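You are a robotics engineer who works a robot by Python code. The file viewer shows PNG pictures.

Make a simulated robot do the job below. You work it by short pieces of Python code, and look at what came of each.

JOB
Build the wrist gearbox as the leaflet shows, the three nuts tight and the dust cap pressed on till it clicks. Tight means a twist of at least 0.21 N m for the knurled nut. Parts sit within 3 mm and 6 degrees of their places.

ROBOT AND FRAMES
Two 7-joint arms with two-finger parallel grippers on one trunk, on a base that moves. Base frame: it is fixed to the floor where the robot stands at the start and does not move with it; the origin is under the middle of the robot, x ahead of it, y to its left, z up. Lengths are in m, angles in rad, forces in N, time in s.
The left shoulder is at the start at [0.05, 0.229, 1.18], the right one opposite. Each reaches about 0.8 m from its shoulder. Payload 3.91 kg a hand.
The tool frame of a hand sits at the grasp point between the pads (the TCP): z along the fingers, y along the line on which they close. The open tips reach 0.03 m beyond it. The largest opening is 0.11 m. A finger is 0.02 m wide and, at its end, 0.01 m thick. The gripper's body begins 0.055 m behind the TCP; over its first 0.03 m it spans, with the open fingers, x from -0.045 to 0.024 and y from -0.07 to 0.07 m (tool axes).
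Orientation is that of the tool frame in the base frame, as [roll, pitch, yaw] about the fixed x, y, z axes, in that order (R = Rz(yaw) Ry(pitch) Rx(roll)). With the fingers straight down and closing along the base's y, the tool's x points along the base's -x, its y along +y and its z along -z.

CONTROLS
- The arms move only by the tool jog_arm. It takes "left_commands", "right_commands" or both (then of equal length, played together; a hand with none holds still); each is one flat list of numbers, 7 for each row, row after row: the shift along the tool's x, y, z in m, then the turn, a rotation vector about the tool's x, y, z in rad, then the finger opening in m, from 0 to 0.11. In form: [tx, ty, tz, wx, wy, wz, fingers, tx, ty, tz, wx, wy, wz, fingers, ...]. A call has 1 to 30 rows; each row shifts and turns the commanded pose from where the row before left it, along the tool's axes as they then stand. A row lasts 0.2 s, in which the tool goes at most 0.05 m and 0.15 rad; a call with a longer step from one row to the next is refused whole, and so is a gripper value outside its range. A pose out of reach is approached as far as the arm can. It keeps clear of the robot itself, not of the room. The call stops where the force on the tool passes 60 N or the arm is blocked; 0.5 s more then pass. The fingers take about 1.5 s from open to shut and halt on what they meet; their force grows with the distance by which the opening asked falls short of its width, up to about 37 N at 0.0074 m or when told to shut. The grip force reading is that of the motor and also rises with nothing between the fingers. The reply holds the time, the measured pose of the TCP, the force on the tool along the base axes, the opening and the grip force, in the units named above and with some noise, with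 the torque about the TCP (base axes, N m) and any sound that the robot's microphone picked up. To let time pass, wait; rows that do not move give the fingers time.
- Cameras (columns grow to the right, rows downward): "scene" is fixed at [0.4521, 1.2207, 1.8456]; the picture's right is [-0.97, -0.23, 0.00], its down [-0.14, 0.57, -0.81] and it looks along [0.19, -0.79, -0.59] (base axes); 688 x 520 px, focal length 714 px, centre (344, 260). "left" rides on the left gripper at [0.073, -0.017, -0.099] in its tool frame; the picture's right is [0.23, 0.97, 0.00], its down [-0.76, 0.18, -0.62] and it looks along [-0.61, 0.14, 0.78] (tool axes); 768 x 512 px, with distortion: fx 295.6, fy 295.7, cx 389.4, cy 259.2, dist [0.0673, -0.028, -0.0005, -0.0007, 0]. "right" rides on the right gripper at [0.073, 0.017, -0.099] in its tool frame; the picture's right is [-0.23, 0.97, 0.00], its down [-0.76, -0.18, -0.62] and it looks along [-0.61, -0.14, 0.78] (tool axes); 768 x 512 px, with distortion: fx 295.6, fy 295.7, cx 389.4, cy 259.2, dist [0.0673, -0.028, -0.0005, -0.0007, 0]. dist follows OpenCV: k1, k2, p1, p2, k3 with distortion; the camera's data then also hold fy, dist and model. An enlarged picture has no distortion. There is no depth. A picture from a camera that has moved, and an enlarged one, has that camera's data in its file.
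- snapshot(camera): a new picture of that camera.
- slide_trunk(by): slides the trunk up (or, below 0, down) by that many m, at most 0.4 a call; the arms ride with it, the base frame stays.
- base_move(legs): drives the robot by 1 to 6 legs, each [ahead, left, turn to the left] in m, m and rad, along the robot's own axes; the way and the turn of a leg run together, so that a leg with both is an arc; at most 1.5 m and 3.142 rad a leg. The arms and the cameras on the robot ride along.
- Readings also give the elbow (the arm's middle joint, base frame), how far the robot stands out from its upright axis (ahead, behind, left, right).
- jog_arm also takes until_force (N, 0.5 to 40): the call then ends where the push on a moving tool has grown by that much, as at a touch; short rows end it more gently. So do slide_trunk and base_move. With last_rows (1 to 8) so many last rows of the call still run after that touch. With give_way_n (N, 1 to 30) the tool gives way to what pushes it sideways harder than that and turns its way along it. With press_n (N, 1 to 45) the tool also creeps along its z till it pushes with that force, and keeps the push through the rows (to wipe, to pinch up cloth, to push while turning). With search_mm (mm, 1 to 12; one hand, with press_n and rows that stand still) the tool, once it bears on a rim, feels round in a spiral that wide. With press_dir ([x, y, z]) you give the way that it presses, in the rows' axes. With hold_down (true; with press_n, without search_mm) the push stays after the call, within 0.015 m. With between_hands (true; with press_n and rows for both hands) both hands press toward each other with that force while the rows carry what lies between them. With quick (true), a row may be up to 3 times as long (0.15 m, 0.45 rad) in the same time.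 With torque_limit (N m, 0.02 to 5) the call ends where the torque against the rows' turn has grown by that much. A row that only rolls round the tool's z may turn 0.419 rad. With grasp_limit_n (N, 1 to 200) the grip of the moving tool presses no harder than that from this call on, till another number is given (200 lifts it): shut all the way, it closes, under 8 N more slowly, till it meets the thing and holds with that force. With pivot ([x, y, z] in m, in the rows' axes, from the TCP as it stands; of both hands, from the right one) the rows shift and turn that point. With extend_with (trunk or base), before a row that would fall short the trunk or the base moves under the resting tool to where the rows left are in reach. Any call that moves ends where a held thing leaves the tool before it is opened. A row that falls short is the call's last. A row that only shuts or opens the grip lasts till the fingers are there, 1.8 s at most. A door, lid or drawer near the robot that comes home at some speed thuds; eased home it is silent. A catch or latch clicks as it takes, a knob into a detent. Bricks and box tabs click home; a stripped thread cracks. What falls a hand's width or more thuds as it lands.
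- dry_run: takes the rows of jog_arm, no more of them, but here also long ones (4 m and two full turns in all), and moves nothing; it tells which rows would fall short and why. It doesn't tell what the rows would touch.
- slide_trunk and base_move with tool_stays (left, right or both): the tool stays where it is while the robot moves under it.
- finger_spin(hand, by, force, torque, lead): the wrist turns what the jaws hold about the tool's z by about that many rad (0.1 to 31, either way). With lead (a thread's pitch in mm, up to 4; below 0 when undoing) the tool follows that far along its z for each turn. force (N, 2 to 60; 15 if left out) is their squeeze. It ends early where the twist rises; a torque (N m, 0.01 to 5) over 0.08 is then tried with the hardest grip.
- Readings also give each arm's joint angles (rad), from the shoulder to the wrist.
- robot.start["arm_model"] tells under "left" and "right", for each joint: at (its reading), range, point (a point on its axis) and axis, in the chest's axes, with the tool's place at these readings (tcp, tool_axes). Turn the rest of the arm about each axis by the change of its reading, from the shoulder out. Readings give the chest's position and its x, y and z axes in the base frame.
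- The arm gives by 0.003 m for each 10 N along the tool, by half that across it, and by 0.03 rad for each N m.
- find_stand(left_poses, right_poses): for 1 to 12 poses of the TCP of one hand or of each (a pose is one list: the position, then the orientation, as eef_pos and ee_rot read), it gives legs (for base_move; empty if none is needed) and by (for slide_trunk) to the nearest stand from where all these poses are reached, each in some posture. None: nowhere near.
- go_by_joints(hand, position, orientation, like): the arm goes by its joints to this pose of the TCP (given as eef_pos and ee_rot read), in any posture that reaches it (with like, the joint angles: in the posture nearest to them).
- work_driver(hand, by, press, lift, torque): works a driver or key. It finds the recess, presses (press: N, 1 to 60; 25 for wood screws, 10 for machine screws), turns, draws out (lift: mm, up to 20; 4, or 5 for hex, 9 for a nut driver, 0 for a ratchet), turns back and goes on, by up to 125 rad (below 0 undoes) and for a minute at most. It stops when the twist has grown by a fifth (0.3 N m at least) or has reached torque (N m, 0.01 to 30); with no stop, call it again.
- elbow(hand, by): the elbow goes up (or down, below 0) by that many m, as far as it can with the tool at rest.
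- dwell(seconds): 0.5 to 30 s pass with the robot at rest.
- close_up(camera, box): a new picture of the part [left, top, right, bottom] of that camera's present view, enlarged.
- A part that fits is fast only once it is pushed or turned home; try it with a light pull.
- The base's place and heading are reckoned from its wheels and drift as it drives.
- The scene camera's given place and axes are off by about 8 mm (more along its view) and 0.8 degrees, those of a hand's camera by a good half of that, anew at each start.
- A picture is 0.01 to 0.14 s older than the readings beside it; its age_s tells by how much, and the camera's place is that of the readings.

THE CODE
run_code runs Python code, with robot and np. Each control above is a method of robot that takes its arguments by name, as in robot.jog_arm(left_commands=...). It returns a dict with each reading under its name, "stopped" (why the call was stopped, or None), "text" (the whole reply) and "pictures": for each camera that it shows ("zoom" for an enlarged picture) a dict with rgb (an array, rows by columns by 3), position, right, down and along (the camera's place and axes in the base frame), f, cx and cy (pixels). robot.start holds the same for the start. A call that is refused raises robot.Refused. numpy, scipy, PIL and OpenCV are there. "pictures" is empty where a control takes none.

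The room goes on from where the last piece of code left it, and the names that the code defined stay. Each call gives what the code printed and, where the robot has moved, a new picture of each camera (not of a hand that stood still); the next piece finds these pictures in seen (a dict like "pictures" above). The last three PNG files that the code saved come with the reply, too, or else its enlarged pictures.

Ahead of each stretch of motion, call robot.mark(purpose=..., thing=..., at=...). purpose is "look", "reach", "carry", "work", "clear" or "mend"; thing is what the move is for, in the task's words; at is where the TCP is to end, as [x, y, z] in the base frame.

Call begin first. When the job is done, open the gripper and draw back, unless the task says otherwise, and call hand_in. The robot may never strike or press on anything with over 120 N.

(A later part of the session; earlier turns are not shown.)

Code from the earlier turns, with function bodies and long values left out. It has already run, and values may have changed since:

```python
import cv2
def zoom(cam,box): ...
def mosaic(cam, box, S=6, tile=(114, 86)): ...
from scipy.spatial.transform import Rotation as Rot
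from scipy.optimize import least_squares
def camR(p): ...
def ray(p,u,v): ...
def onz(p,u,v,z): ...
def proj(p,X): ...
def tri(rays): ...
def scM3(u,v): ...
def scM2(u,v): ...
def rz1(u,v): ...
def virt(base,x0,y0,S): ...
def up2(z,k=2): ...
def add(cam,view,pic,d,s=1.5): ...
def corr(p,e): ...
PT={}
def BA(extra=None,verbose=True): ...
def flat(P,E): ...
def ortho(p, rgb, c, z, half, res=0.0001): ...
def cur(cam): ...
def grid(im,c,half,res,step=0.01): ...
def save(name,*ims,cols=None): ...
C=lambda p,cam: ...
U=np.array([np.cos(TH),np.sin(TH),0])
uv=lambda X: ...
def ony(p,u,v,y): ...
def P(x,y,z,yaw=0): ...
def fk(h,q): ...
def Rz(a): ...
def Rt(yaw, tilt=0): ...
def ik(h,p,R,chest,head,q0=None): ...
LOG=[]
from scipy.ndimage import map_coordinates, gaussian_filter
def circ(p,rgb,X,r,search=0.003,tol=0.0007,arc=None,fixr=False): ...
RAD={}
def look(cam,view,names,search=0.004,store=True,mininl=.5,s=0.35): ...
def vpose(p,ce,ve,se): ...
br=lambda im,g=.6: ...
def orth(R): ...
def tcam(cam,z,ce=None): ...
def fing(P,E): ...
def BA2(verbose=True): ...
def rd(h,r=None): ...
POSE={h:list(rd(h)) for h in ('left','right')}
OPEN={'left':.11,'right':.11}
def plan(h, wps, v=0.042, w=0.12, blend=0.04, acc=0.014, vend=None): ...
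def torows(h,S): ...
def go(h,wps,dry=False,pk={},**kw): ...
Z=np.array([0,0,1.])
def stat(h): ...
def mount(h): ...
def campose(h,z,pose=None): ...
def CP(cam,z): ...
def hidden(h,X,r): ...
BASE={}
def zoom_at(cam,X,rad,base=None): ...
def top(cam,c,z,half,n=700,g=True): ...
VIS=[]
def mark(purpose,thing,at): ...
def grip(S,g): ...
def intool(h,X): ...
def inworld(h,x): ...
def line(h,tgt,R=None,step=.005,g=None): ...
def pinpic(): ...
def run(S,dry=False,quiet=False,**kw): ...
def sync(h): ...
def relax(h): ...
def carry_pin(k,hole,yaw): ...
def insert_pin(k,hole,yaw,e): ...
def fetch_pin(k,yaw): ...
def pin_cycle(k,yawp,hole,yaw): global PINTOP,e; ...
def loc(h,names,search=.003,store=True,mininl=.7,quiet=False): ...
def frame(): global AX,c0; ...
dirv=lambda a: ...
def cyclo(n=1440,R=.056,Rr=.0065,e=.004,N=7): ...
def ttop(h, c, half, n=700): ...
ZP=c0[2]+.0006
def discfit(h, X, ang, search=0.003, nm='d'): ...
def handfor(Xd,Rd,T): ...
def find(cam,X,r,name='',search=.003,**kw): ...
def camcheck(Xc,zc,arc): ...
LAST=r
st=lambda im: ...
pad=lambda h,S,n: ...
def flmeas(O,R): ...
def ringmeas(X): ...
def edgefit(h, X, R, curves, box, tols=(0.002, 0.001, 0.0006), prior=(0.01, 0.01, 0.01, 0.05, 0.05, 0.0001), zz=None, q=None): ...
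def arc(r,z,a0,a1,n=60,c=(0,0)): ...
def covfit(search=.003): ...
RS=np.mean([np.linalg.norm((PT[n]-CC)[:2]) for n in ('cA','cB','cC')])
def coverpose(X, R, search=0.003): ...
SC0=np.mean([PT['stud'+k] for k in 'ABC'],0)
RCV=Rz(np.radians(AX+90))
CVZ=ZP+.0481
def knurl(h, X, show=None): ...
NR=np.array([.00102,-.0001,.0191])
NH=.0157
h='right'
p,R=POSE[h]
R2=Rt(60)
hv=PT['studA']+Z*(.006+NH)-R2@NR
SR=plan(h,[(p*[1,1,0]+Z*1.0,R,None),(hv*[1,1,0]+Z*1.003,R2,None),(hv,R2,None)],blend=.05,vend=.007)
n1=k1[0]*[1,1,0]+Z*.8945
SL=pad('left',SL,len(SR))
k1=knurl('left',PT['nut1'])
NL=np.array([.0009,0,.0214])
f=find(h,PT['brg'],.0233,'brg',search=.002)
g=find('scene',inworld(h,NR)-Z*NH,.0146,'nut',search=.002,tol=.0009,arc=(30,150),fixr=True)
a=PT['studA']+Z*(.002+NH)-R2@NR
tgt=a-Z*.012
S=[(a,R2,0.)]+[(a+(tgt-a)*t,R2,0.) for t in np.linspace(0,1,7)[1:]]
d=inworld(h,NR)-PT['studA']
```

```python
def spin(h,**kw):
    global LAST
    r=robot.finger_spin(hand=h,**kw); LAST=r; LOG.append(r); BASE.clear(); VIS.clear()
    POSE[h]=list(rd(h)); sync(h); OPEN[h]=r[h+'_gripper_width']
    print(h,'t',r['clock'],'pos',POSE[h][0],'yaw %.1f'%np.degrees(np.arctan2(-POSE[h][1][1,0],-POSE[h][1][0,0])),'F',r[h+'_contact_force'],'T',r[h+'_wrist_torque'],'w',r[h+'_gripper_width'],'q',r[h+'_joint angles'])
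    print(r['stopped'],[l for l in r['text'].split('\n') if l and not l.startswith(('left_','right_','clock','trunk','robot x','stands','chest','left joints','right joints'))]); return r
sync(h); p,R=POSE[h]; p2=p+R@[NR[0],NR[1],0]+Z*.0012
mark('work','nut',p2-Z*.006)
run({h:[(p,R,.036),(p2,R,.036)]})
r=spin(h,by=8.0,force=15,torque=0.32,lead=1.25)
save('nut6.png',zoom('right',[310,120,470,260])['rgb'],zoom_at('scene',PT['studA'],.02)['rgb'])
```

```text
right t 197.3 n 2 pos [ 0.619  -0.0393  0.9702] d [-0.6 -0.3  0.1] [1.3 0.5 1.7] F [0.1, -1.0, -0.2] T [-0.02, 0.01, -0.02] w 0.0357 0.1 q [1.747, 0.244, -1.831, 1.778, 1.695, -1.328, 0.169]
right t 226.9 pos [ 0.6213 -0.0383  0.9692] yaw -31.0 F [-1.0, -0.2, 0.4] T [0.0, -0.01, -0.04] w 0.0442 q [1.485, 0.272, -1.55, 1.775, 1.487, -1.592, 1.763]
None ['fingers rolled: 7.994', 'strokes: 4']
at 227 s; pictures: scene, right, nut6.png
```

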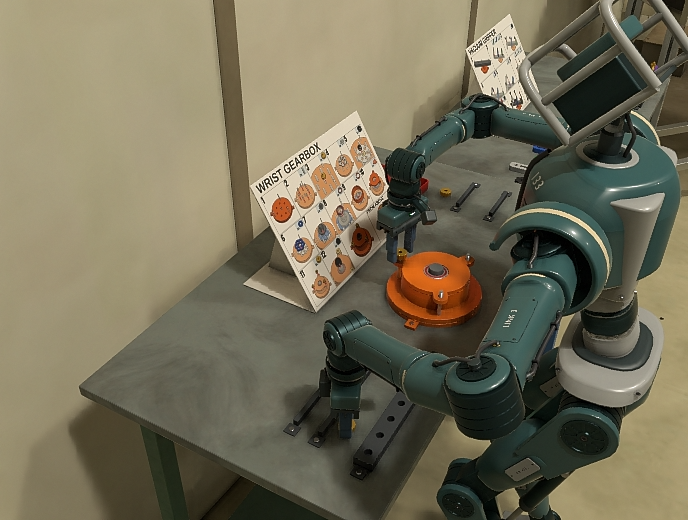

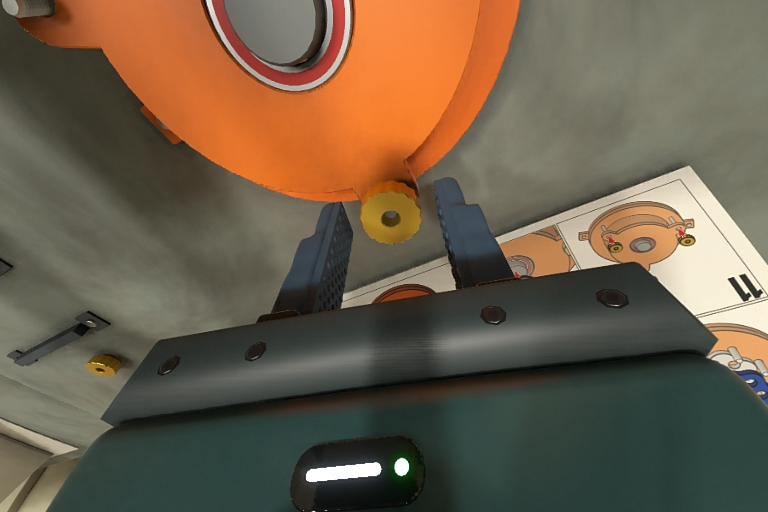

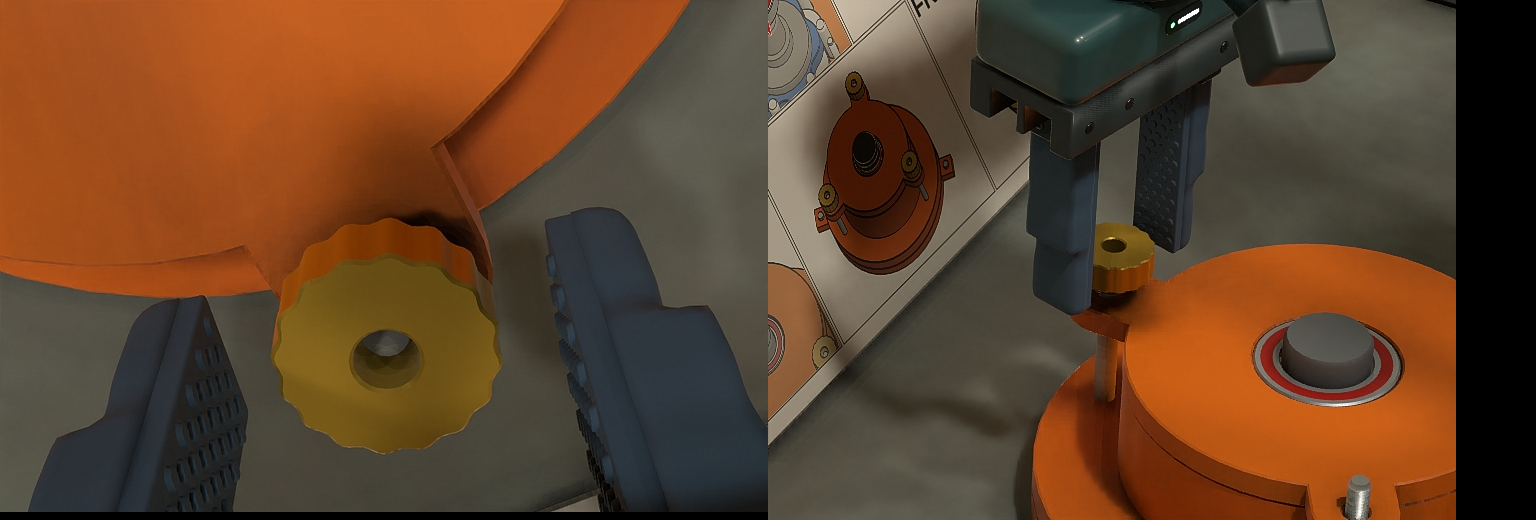

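```python
import time
def nutz(k,z0):
    X=PT['stud'+k]*[1,1,0]+Z*z0; f=find('scene',X,.0043,'n'+k,search=.004,tol=.0005); o,d=ray(CP('scene',f['z']),*f['uv'])
    t=((X-o)[:2]@d[:2])/(d[:2]@d[:2]); Y=o+t*d; print('nut',k,'bore z %.4f'%Y[2],'gap %.1f'%((Y[2]-NH-CVZ-.0003)*1e3),'side %.2f'%(np.linalg.norm((Y-X)[:2])*1e3),f['inl']); return Y[2]
nutz('A',.948)
t0=time.time(); r=spin(h,by=31.0,force=15,torque=0.32,lead=1.25); print(time.time()-t0)
nutz('A',.944)
save('nut7.png',zoom('right',[310,120,470,260])['rgb'],zoom_at('scene',PT['studA'],.02)['rgb'])
```

```text
nut A bore z 0.9489 gap 4.5 side 0.17 0.8555555555555555
right t 294.6 pos [ 0.6202 -0.0394  0.9634] yaw -81.2 F [0.7, -0.2, 0.3] T [-0.04, 0.01, -0.02] w 0.0441 q [1.049, 0.166, -1.086, 1.765, 1.107, -2.007, 2.506]
None ['fingers rolled: 19.722', 'strokes: 7']
87.89858484268188
nut A bore z 0.9450 gap 0.6 side 0.17 0.8333333333333334
at 295 s; pictures: scene, right, nut7.png
```

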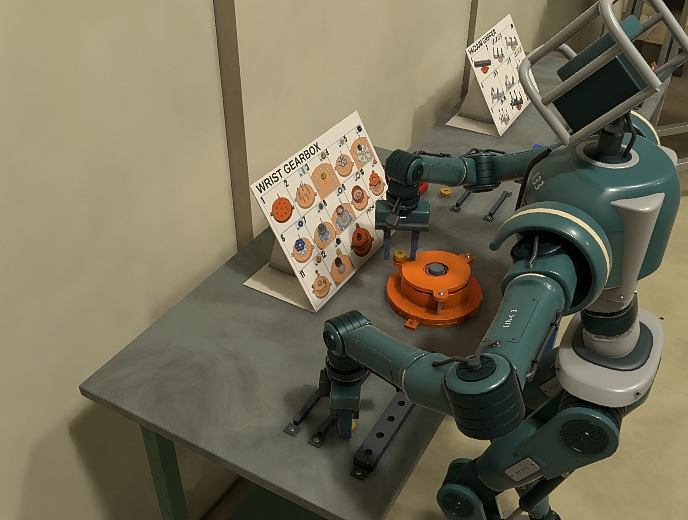

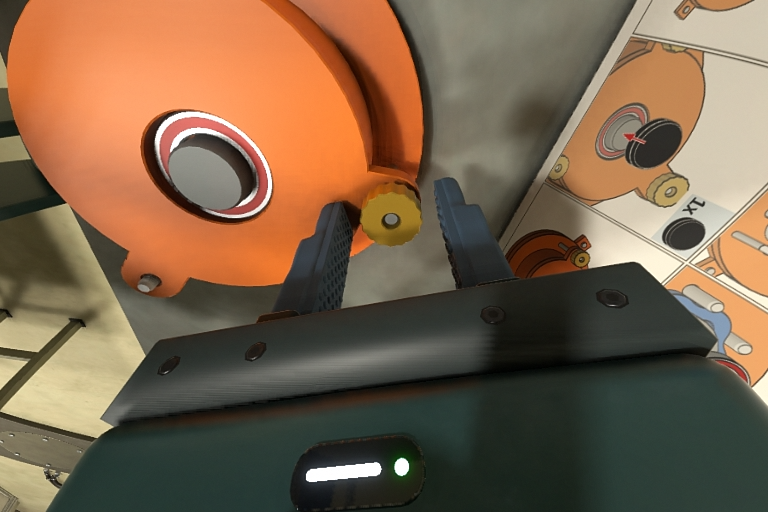

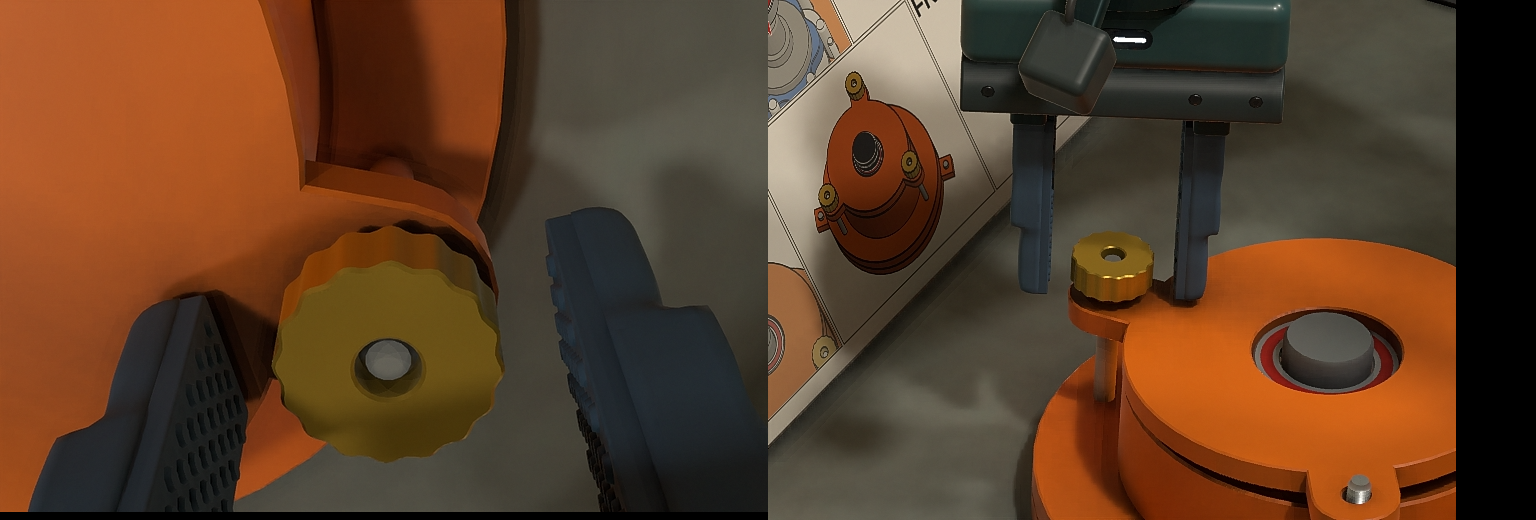

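```python
print(LOG[-1]['text'])
z1_=zoom('scene',[385,240,500,326]); 
loc(h,['studC'],store=False)
Xc,Rc,vis=edgefit('scene',SC0*[1,1,0]+Z*(CVZ+.002),Rot.from_rotvec(np.radians(2)*dirv(AX+180)).as_matrix()@RCV,[arc(.0722,0,200,226,20),arc(.0722,0,254,346,60),arc(.0722,0,14,106,60),arc(.0722,0,134,200,40),arc(.015,0,30,210,30,(RS*dirv(120))[:2]),arc(.0272,.0007,0,200,40)],None,tols=(.002,.001,.0006),prior=(.001,.001,.01,.05,.05,.005),zz=z1_); print((Xc[2]-CVZ)*1e3)
save('tilt1.png',cv2.resize(br(z1_['rgb'],.75),None,fx=2,fy=2,interpolation=cv2.INTER_CUBIC)); save('tilt2.png',vis,cv2.resize(br(zoom_at('scene',PT['nut3'],.02)['rgb'][160:360,244:444],.7),None,fx=2.5,fy=2.5,interpolation=cv2.INTER_CUBIC))
```

```text
clock: 294.6
left_eef_pos: [0.6384, 0.3904, 0.8963]
left_ee_rot: [3.14, -0.002, -2.968]
left_contact_force: [-0.2, -1.0, -0.8]
left_mean force: [0.25, -0.06, -0.09]
left_wrist_torque: [0.0, 0.01, 0.02]
left_gripper_width: 0.0285
left_finger_force: 37.0
left_joint angles: [1.173, 1.688, -1.552, 2.155, -1.747, 1.236, -2.189]
left_elbow: [0.4219, 0.5748, 1.1869]
right_eef_pos: [0.6202, -0.0394, 0.9634]
right_ee_rot: [-3.129, -0.007, 1.724]
right_contact_force: [0.7, -0.2, 0.3]
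right_mean force: [-0.02, -0.09, -0.09]
right_wrist_torque: [-0.04, 0.01, -0.02]
right_gripper_width: 0.0441
right_finger_force: 0.1
right_joint angles: [1.049, 0.166, -1.086, 1.765, 1.107, -2.007, 2.506]
right_elbow: [0.4765, -0.2739, 1.0366]
trunk travel left (down, up): [-0.402, 0.101]
robot x, y, heading: [0.2375, 0.0702, -0.281]
stands out: [0.456, 0.295, 0.599, 0.322]
chest position: [0.2408, 0.0658, 1.1819]
chest axes: [[0.961, -0.2766, 0.0], [0.2766, 0.961, 0.0], [0.0, 0.0, 1.0]]
fingers rolled: 19.722
strokes: 7
rv74 ['studC'] rms 0.01 pose [ 0.6203 -0.0391  0.9637] vs read [-0.4  0.3  0.2 -0.   0.1 -0.1]
fit [ 0.5386 -0.019   0.9305] tilt [ 2.57 -0.48] ang -16.68 inl 90/250 sd [0.12 1.18 0.84 1.36 1.78 1.9 ]
2.1336188944560686
at 295 s; pictures: tilt1.png, tilt2.png
```

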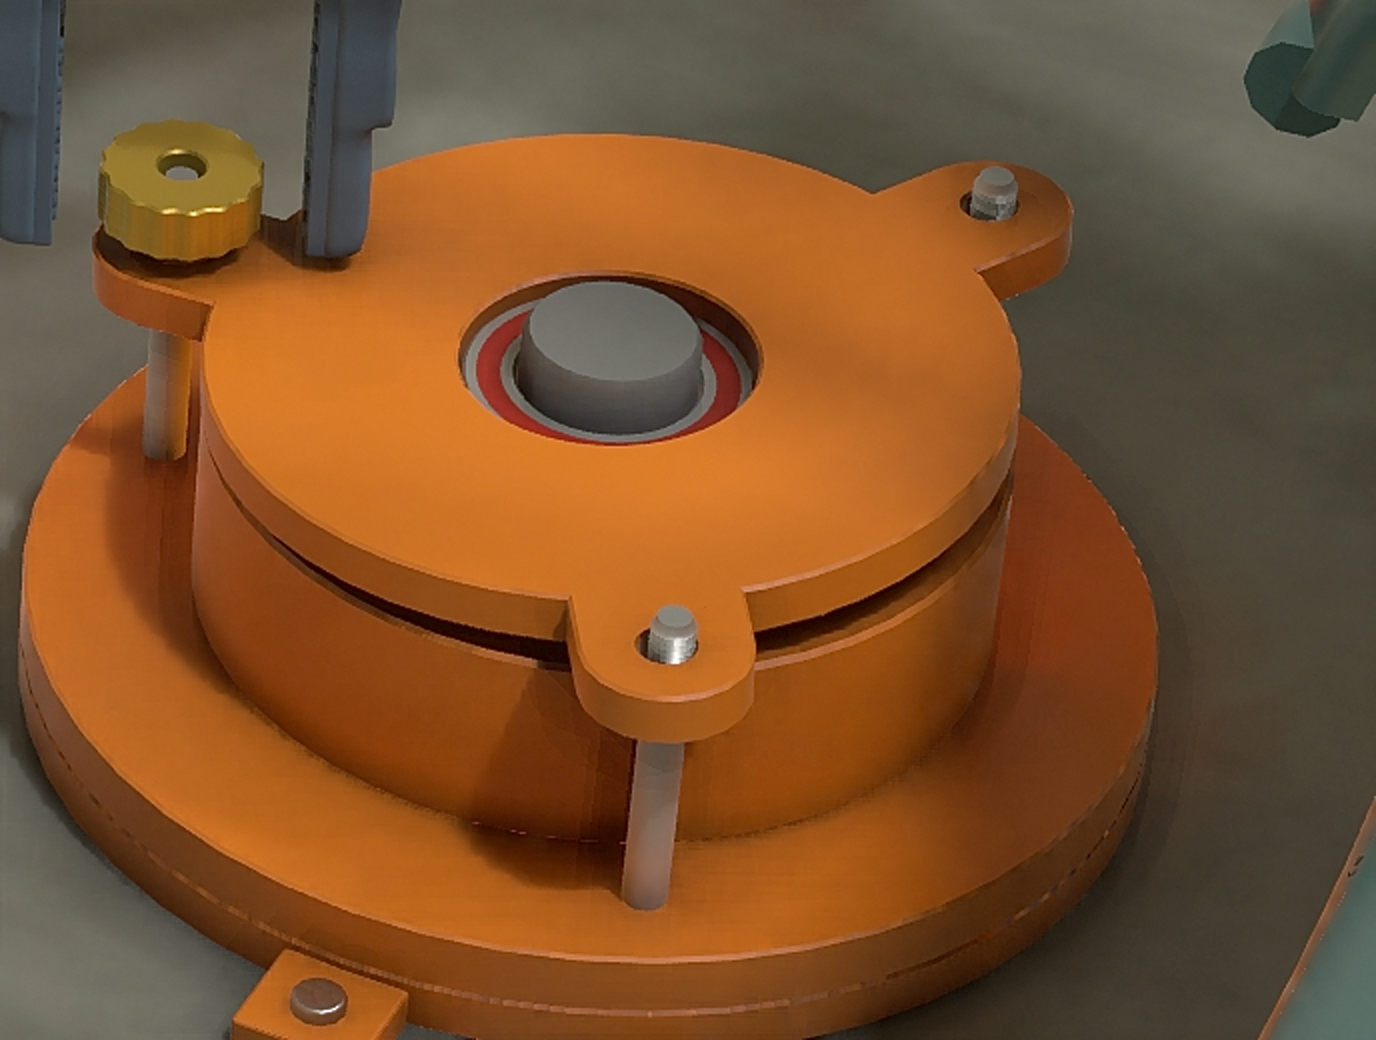

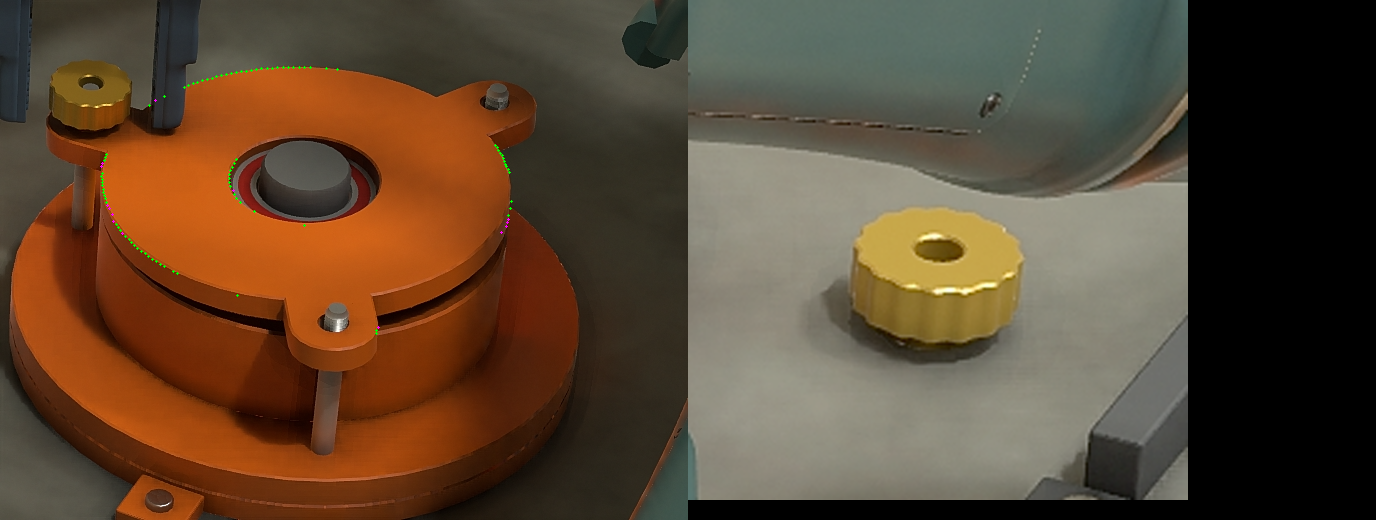

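```python
def roll(h,ang,g,step=.25,dz=0,c=None):
    # turn clockwise (seen from above) by ang about the vertical through c
    p,R=POSE[h]; c=p if c is None else np.array([c[0],c[1],p[2]]); n=int(np.ceil(abs(ang)/step))
    return [(c+Rz(-ang*k/n)@(p-c)-Z*dz*k/n,Rz(-ang*k/n)@R,g) for k in range(1,n+1)]
def rollrows(ang,g,step=.25,dz=0):
    n=int(np.ceil(abs(ang)/step)); return [0,0,dz/n,0,0,ang/n,g]*n
def raw(h,rows,**kw):
    global LAST
    r=robot.jog_arm(**{h+'_commands':[float(a) for a in rows]},**kw); LAST=r; LOG.append(r); BASE.clear(); VIS.clear(); POSE[h]=list(rd(h)); sync(h); OPEN[h]=rows[-1]
    print(h,'t',r['clock'],'pos',POSE[h][0],'yaw %.1f'%np.degrees(np.arctan2(-POSE[h][1][1,0],-POSE[h][1][0,0])),'F',r[h+'_contact_force'],'T',r[h+'_wrist_torque'],'w',r[h+'_gripper_width'],r[h+'_finger_force'],'q',r[h+'_joint angles'],r['stopped'],[l for l in r['text'].split('\n') if l and not l.startswith(('left_','right_','clock','trunk','robot x','stands','chest','left joints','right joints'))]); return r
HOLD=lambda g:[0,0,0,0,0,0,g]
print(intool(h,PT['studA'])*1e3,POSE[h][1][:,2])
mark('mend','nut',POSE[h][0])
raw(h,HOLD(.025)+rollrows(-1.6,.025,.2)+HOLD(.038))
nutz('A',.945)
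z1_=zoom('scene',[385,240,500,326]); save('tilt3.png',cv2.resize(br(z1_['rgb'],.75),None,fx=1.6,fy=1.6,interpolation=cv2.INTER_CUBIC))
```

```text
[-0.6549  0.1483 21.0494] [-0.0136  0.0054 -0.9999]
right t 297.2 pos [ 0.6212 -0.0382  0.9633] yaw 10.1 F [-0.1, 0.0, -0.2] T [-0.02, 0.01, 0.0] w 0.0381 0.1 q [1.335, 0.26, -1.4, 1.761, 1.381, -1.719, 1.011] None []
nut A bore z 0.9462 gap 1.8 side 3.05 0.5666666666666667
at 297 s; pictures: scene, right, tilt3.png
```

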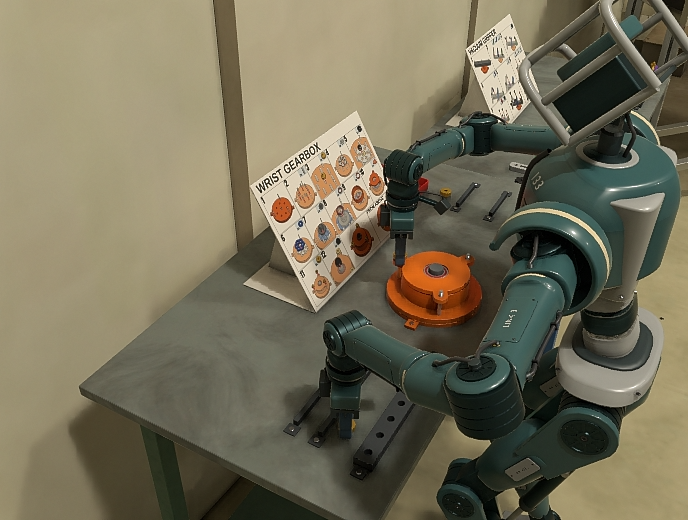

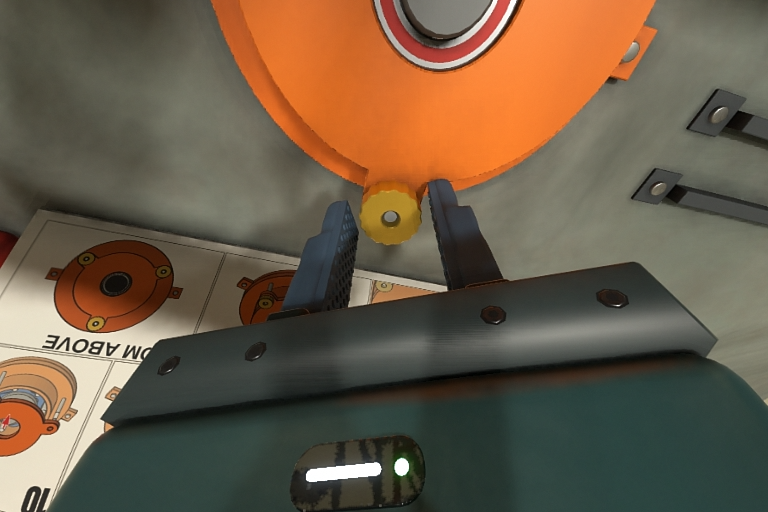

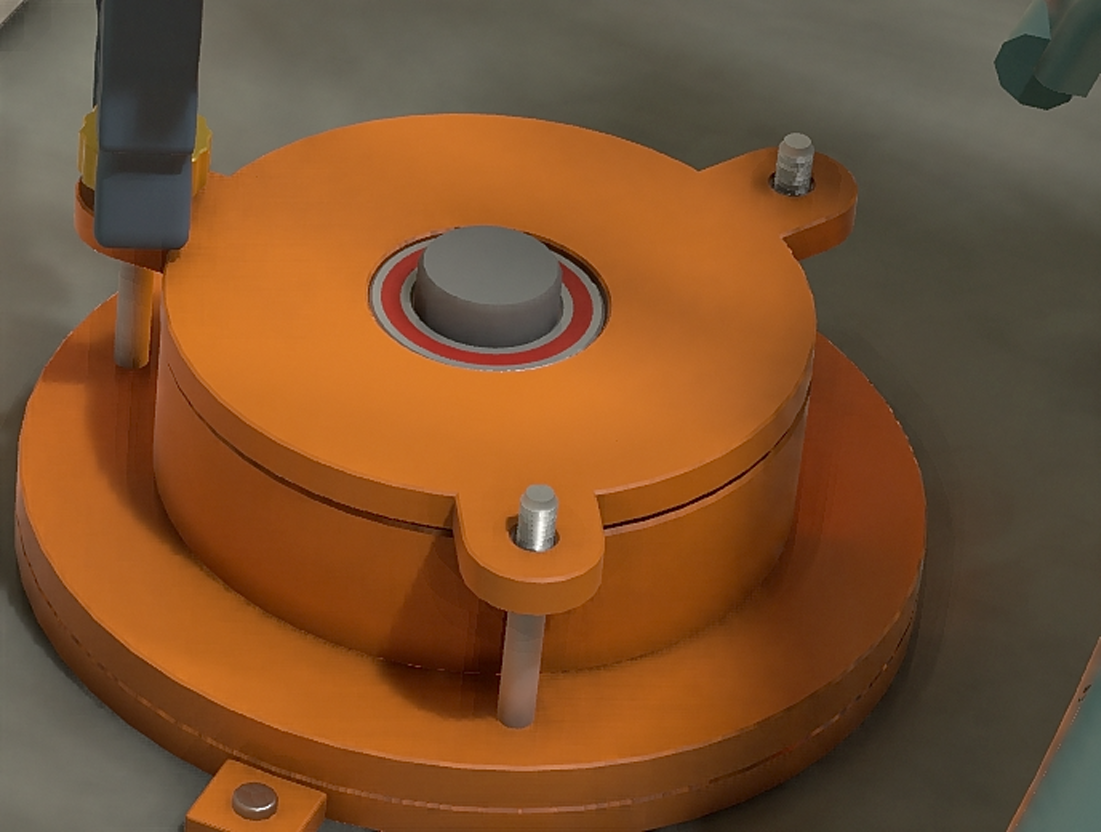

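```python
def dry_roll(h,X,y0,y1):
    p,R=POSE[h]; S=[(p*[1,1,0]+Z*1.02,R,.04),(X*[1,1,0]+Z*1.02,Rt((y0+np.degrees(np.arctan2(-R[1,0],-R[0,0])))/2),.04),(X*[1,1,0]+Z*.966,Rt(y0),.04)]+[(X*[1,1,0]+Z*.966,Rt(y),.04) for y in np.linspace(y0,y1,12)[1:]]
    print(h,y0,y1,robot.dry_run(**{h+'_commands':torows(h,S)})['text'])
dry_roll('left',PT['studB'],120,-100)
dry_roll('right',PT['studC'],130,-70)
zc=zoom('scene',[520,130,688,330]); q=C(zc,'scene'); im=zc['rgb'].copy(); ch=np.array(LAST['chest position'])*[1,1,0]
for uu,col in ((.12,(0,255,0)),(.15,(255,255,0)),(.18,(255,0,0))):
    for z_ in np.arange(1.0,1.3,.02):
        u_=proj(q,ch+uu*U+Z*z_)[0]; cv2.circle(im,(int(u_[0]),int(u_[1])),2,col,-1)
save('chest.png',im)
```

```text
left 120 -100 every row is in reach
right 130 -70 every row is in reach
at 297 s; pictures: scene, chest.png
```

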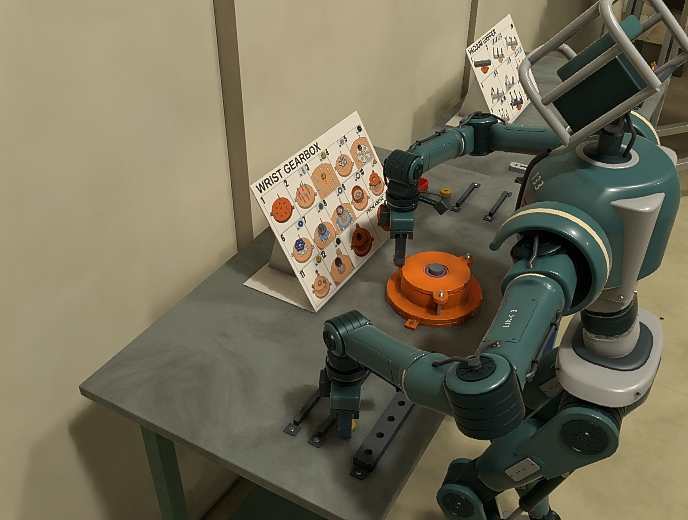

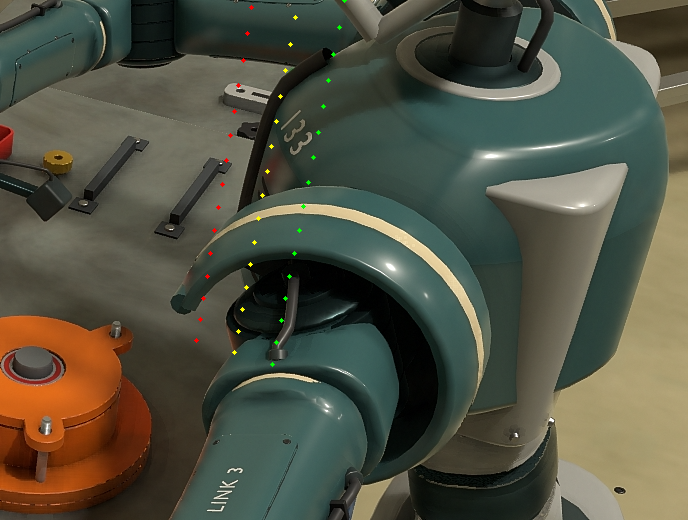

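```python
p,R=POSE['right']; n3=PT['nut3']*[1,1,0]+Z*.917
SR=plan('right',[(p*[1,1,0]+Z*1.005,R,.04),(np.array([.56,-.33,1.01]),Rt(15),.044),(n3*[1,1,0]+Z*.98,Rt(15),.044),(n3,Rt(15),.044)],blend=.04,vend=.009)
h='left'; p,R=POSE[h]; R2=Rt(10); hv=PT['studB']+Z*(.006+NH)-R2@NL
SL=plan(h,[(p*[1,1,0]+Z*1.0,R,None),(hv*[1,1,0]+Z*1.005,R2,None),(hv,R2,None)],blend=.05,vend=.007); SL=pad(h,SL,len(SR))
run({'left':SL,'right':SR},dry=True)
mark('carry','nut',hv); run({'left':SL,'right':SR})
loc('right',['nut3'],store=False); sync('right'); print(intool('right',PT['nut3'])*1e3)
loc(h,['studC','rivL','r1','r5','r6']); sync(h); f=find(h,inworld(h,NL),.00435,'bore',search=.0015,tol=.0003); print(intool(h,f['X'])*1e3,(inworld(h,NL)-PT['studB'])*1e3)
f=find(h,PT['brg'],.0233,'brg',search=.002); print('brg',(f['X']-PT['brg'])*1e3,f['r'],f['inl'])
save('nut8.png',zoom('left',[310,120,470,260])['rgb'],zoom_at('scene',PT['studB'],.02)['rgb'])
```

```text
16 every row is in reach
left t 300.8 n 16 pos [0.519  0.0656 0.9858] d [ 0.2 -0.8  0. ] [ 1.2  2.2 -0.9] F [-0.4, 0.0, -1.1] T [-0.01, 0.02, 0.02] w 0.0285 37.0 q [1.388, 0.538, -1.449, 2.374, -1.658, 1.703, -0.866]
right t 300.8 n 16 pos [ 0.5652 -0.4514  0.9185] d [0.6 0.5 1.5] [-0.8 -3.3  5.8] F [0.3, -0.3, -0.6] T [-0.01, 0.0, 0.03] w 0.0429 0.1 q [1.21, 1.199, -1.346, 1.625, 1.435, -1.464, -0.127]
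rv75 [] rms 0.00 pose [ 0.5653 -0.4515  0.9187] vs read [0. 0. 0. 0. 0. 0.]
[ 0.9005 -0.0352 44.0986]
lv76 ['r1'] rms 0.01 pose [0.5193 0.0657 0.9856] vs read [ 0.7 -0.2  0.  -0.  -0.1 -0.1]
[ 0.8967 -0.0204 21.4   ] [ 0.4216 -0.7047 21.5017]
brg [ 0.043  -0.2141  0.    ] 0.02329512493966348 1.0
at 301 s; pictures: scene, right, left, nut8.png
```

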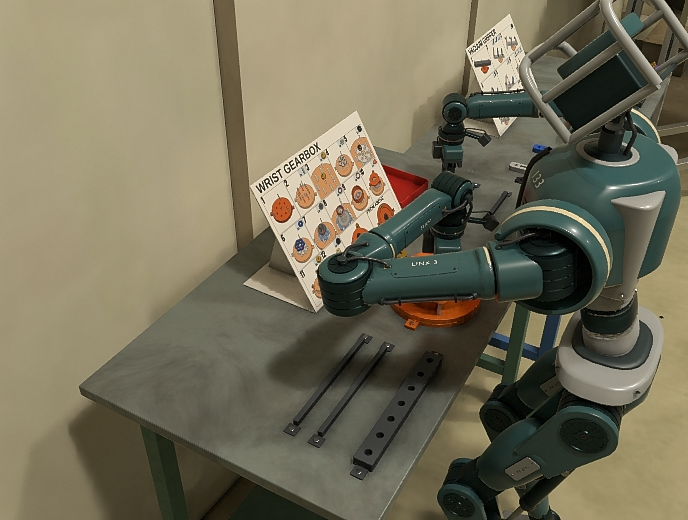

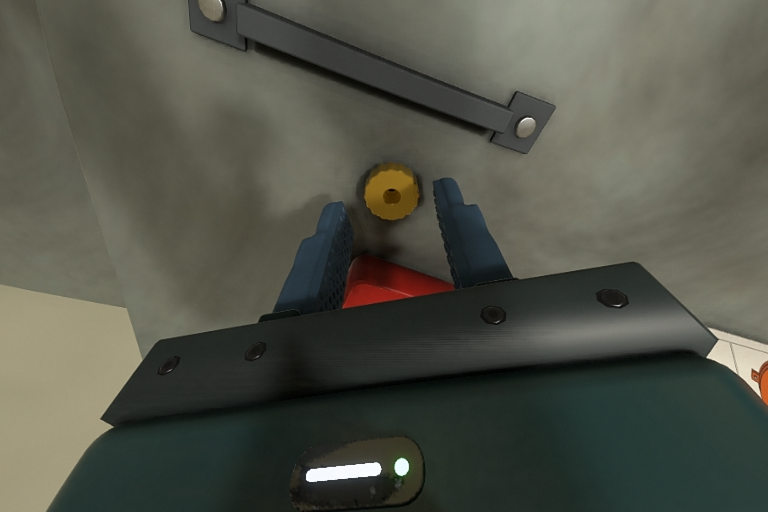

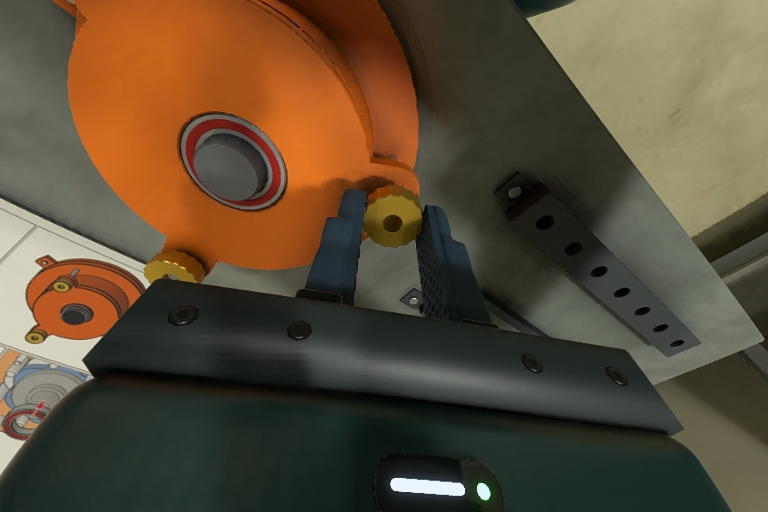

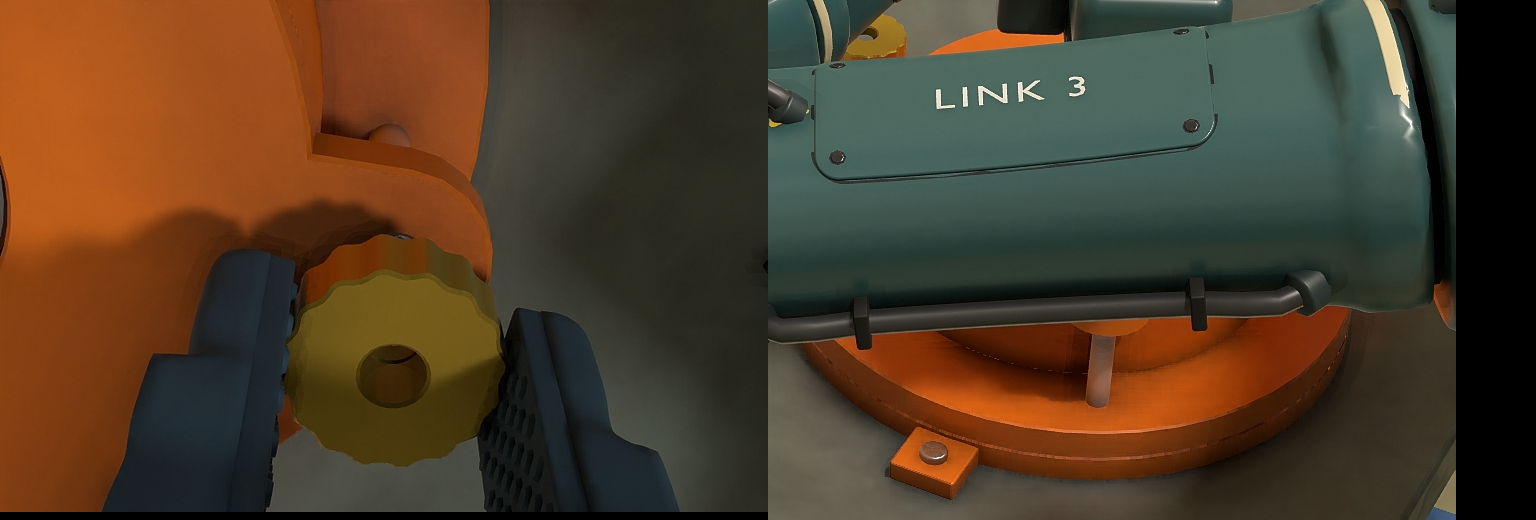

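```python
import inspect
h='left'
R2=Rt(10); a=PT['studB']+Z*(.002+NH)-R2@NL; tgt=a-Z*.012
print(a,tgt,POSE[h][0])
mark('carry','knurled nut',tgt)
S=[(a,R2,0.)]+[(a+(tgt-a)*k/6,R2,0.) for k in range(1,7)]
r=run({h:S},until_force=5)
print(r['text'])
zoom_at('left',PT['studB'],.04)
```

```text
[0.5188 0.0664 0.9818] [0.5188 0.0664 0.9698] [0.5193 0.0657 0.9856]
left t 302.8 n 7 pos [0.5186 0.0667 0.9725] d [-0.2  0.3  2.7] [-5.8 -5.1  3. ] F [1.5, -2.8, 0.0] T [-0.07, -0.03, -0.01] w 0.0284 37.1 q [1.363, 0.546, -1.477, 2.382, -1.712, 1.688, -0.866]
!! stopped in row 7 (left hand): the force on the tool changed by as much as was asked; the commanded pose now lies on the row's line, as far along as the tool got ["stopped in row 7 (left hand): the force on the tool changed by as much as was asked; the commanded pose now lies on the row's line, as far along as the tool got"]
clock: 302.8
left_eef_pos: [0.5186, 0.0667, 0.9725]
left_ee_rot: [-3.135, 0.004, -2.964]
left_contact_force: [1.5, -2.8, 0.0]
left_wrist_torque: [-0.07, -0.03, -0.01]
left_gripper_width: 0.0284
left_finger_force: 37.1
left_joint angles: [1.363, 0.546, -1.477, 2.382, -1.712, 1.688, -0.866]
left_elbow: [0.6513, 0.3397, 1.1312]
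right_eef_pos: [0.5651, -0.4514, 0.919]
right_ee_rot: [-3.14, -0.001, -2.877]
right_contact_force: [0.2, 0.5, 0.1]
right_wrist_torque: [-0.02, -0.01, 0.02]
right_gripper_width: 0.0429
right_finger_force: 0.0
right_joint angles: [1.21, 1.199, -1.346, 1.627, 1.435, -1.464, -0.127]
right_elbow: [0.2673, -0.4737, 1.1452]
left joints allow a turn about the tool's z of: [2.094, -3.84]
trunk travel left (down, up): [-0.405, 0.098]
robot x, y, heading: [0.2375, 0.0702, -0.281]
stands out: [0.504, 0.295, 0.431, 0.572]
chest position: [0.241, 0.0658, 1.1853]
chest axes: [[0.961, -0.2765, -0.0002], [0.2765, 0.961, 0.0001], [0.0001, -0.0002, 1.0]]
stopped in row 7 (left hand): the force on the tool changed by as much as was asked; the commanded pose now lies on the row's line, as far along as the tool got
at 303 s; pictures: scene, left, 1165_zoom.png
```

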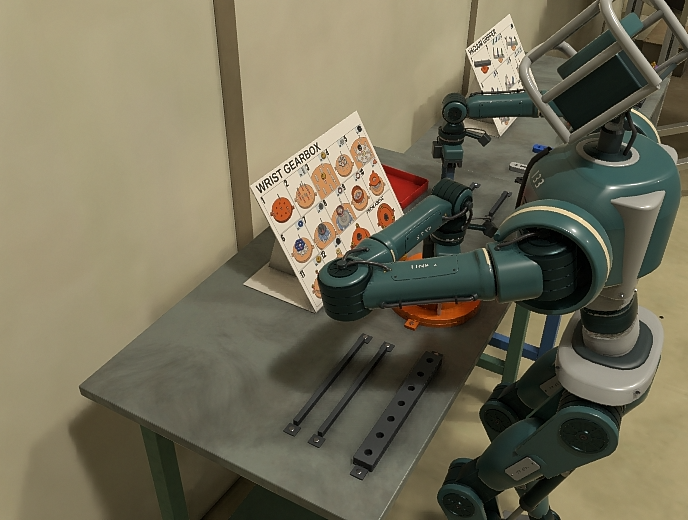

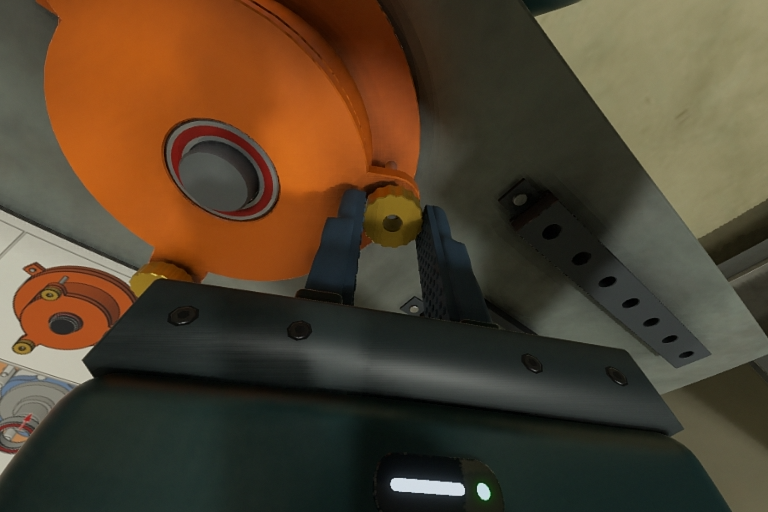

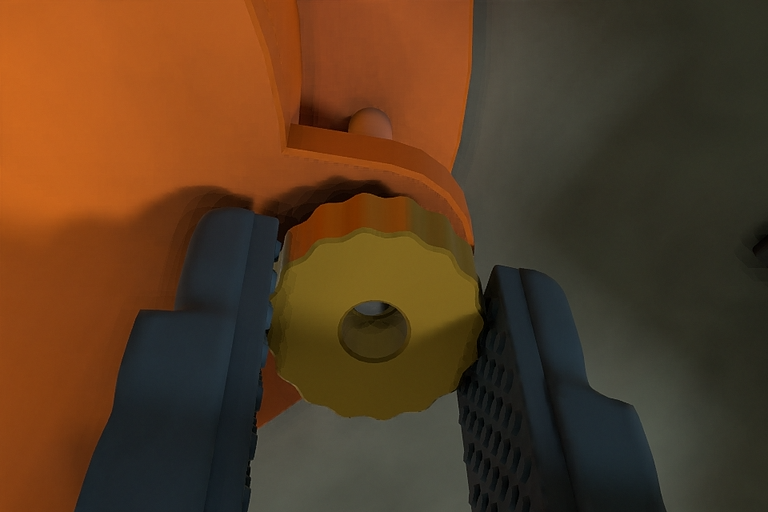

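```python
h='left'
sync(h)
p,R=POSE[h]
c=p+R@np.array([NL[0],0,0]); c[2]=p[2]
print(c)
mark('work','knurled nut',c-Z*.006)
r=run({h:[(p,Rt(10),.036),(c,Rt(10),.036)]})
r=spin(h,by=19,force=15,torque=0.33,lead=1.25)
zoom_at('left',PT['studB'],.04)
```

```text
[0.5177 0.0665 0.9725]
left t 303.6 n 2 pos [0.5178 0.0676 0.9737] d [0.1 1.1 1.2] [-0.5  6.   2.1] F [0.3, -0.4, -0.3] T [0.04, 0.0, 0.0] w 0.0363 0.1 q [1.361, 0.545, -1.475, 2.377, -1.7, 1.688, -0.869]
left t 363.4 pos [0.5179 0.066  0.9717] yaw -90.8 F [0.0, -0.4, 0.8] T [0.0, -0.02, 0.02] w 0.0447 q [1.363, 0.538, -1.484, 2.37, -1.703, 1.686, -2.627]
None ['fingers rolled: 17.453', 'strokes: 7']
at 363 s; pictures: scene, left, 1170_zoom.png
```

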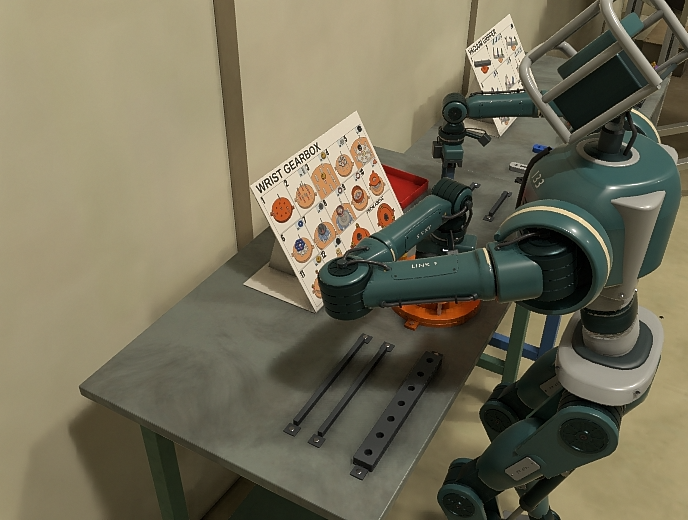

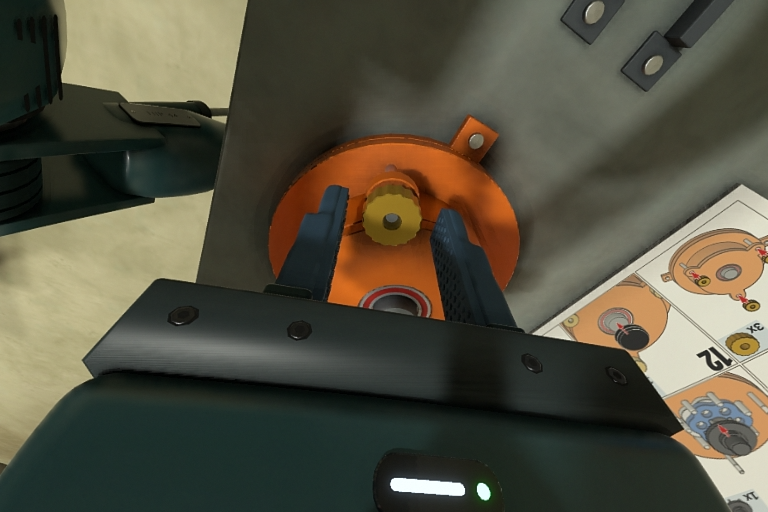

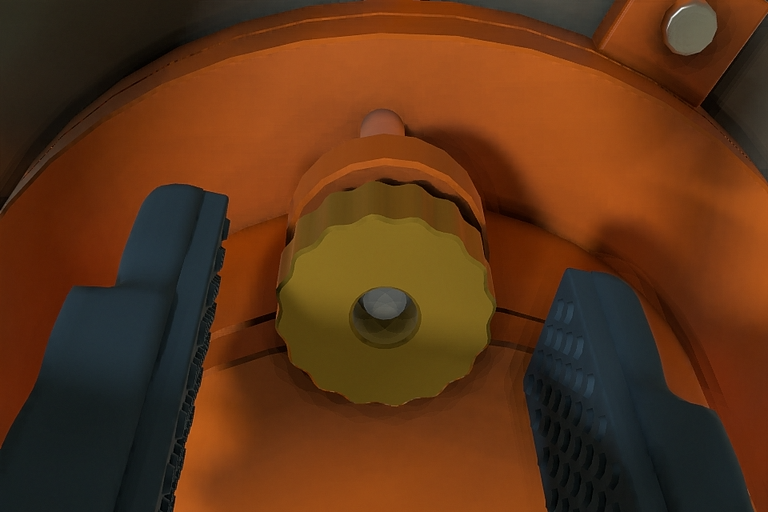

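```python
h='left'
mark('work','knurled nut',POSE[h][0]-Z*.002)
r=spin(h,by=16,force=15,torque=0.33,lead=1.25)
print(r['text'])
zoom_at('left',PT['studB'],.04)
```

```text
left t 409.4 pos [0.5182 0.0672 0.97  ] yaw -14.4 F [0.3, 0.8, 0.3] T [-0.02, 0.02, -0.02] w 0.0447 q [1.286, 0.532, -1.419, 2.374, -1.738, 1.747, -1.304]
the twist at the wrist rose to the torque asked for ['fingers rolled: 7.994', 'strokes: 5', 'stopped: the twist at the wrist rose to the torque asked for']
clock: 409.4
left_eef_pos: [0.5182, 0.0672, 0.97]
left_ee_rot: [3.142, -0.001, 2.891]
left_contact_force: [0.3, 0.8, 0.3]
left_mean force: [-0.07, 0.17, 0.06]
left_wrist_torque: [-0.02, 0.02, -0.02]
left_gripper_width: 0.0447
left_finger_force: 0.1
left_joint angles: [1.286, 0.532, -1.419, 2.374, -1.738, 1.747, -1.304]
left_elbow: [0.6471, 0.3357, 1.1118]
right_eef_pos: [0.5651, -0.4514, 0.919]
right_ee_rot: [-3.14, -0.001, -2.877]
right_contact_force: [0.7, 0.5, -0.6]
right_mean force: [-0.06, -0.04, 0.03]
right_wrist_torque: [-0.01, -0.02, 0.0]
right_gripper_width: 0.0429
right_finger_force: 0.0
right_joint angles: [1.21, 1.199, -1.346, 1.627, 1.435, -1.464, -0.127]
right_elbow: [0.2673, -0.4737, 1.1452]
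trunk travel left (down, up): [-0.405, 0.098]
robot x, y, heading: [0.2375, 0.0702, -0.281]
stands out: [0.504, 0.295, 0.43, 0.572]
chest position: [0.2409, 0.0659, 1.1852]
chest axes: [[0.961, -0.2766, 0.0], [0.2766, 0.961, 0.0], [0.0, 0.0, 1.0]]
fingers rolled: 7.994
strokes: 5
stopped: the twist at the wrist rose to the torque asked for
at 409 s; pictures: scene, left, 1174_zoom.png
```

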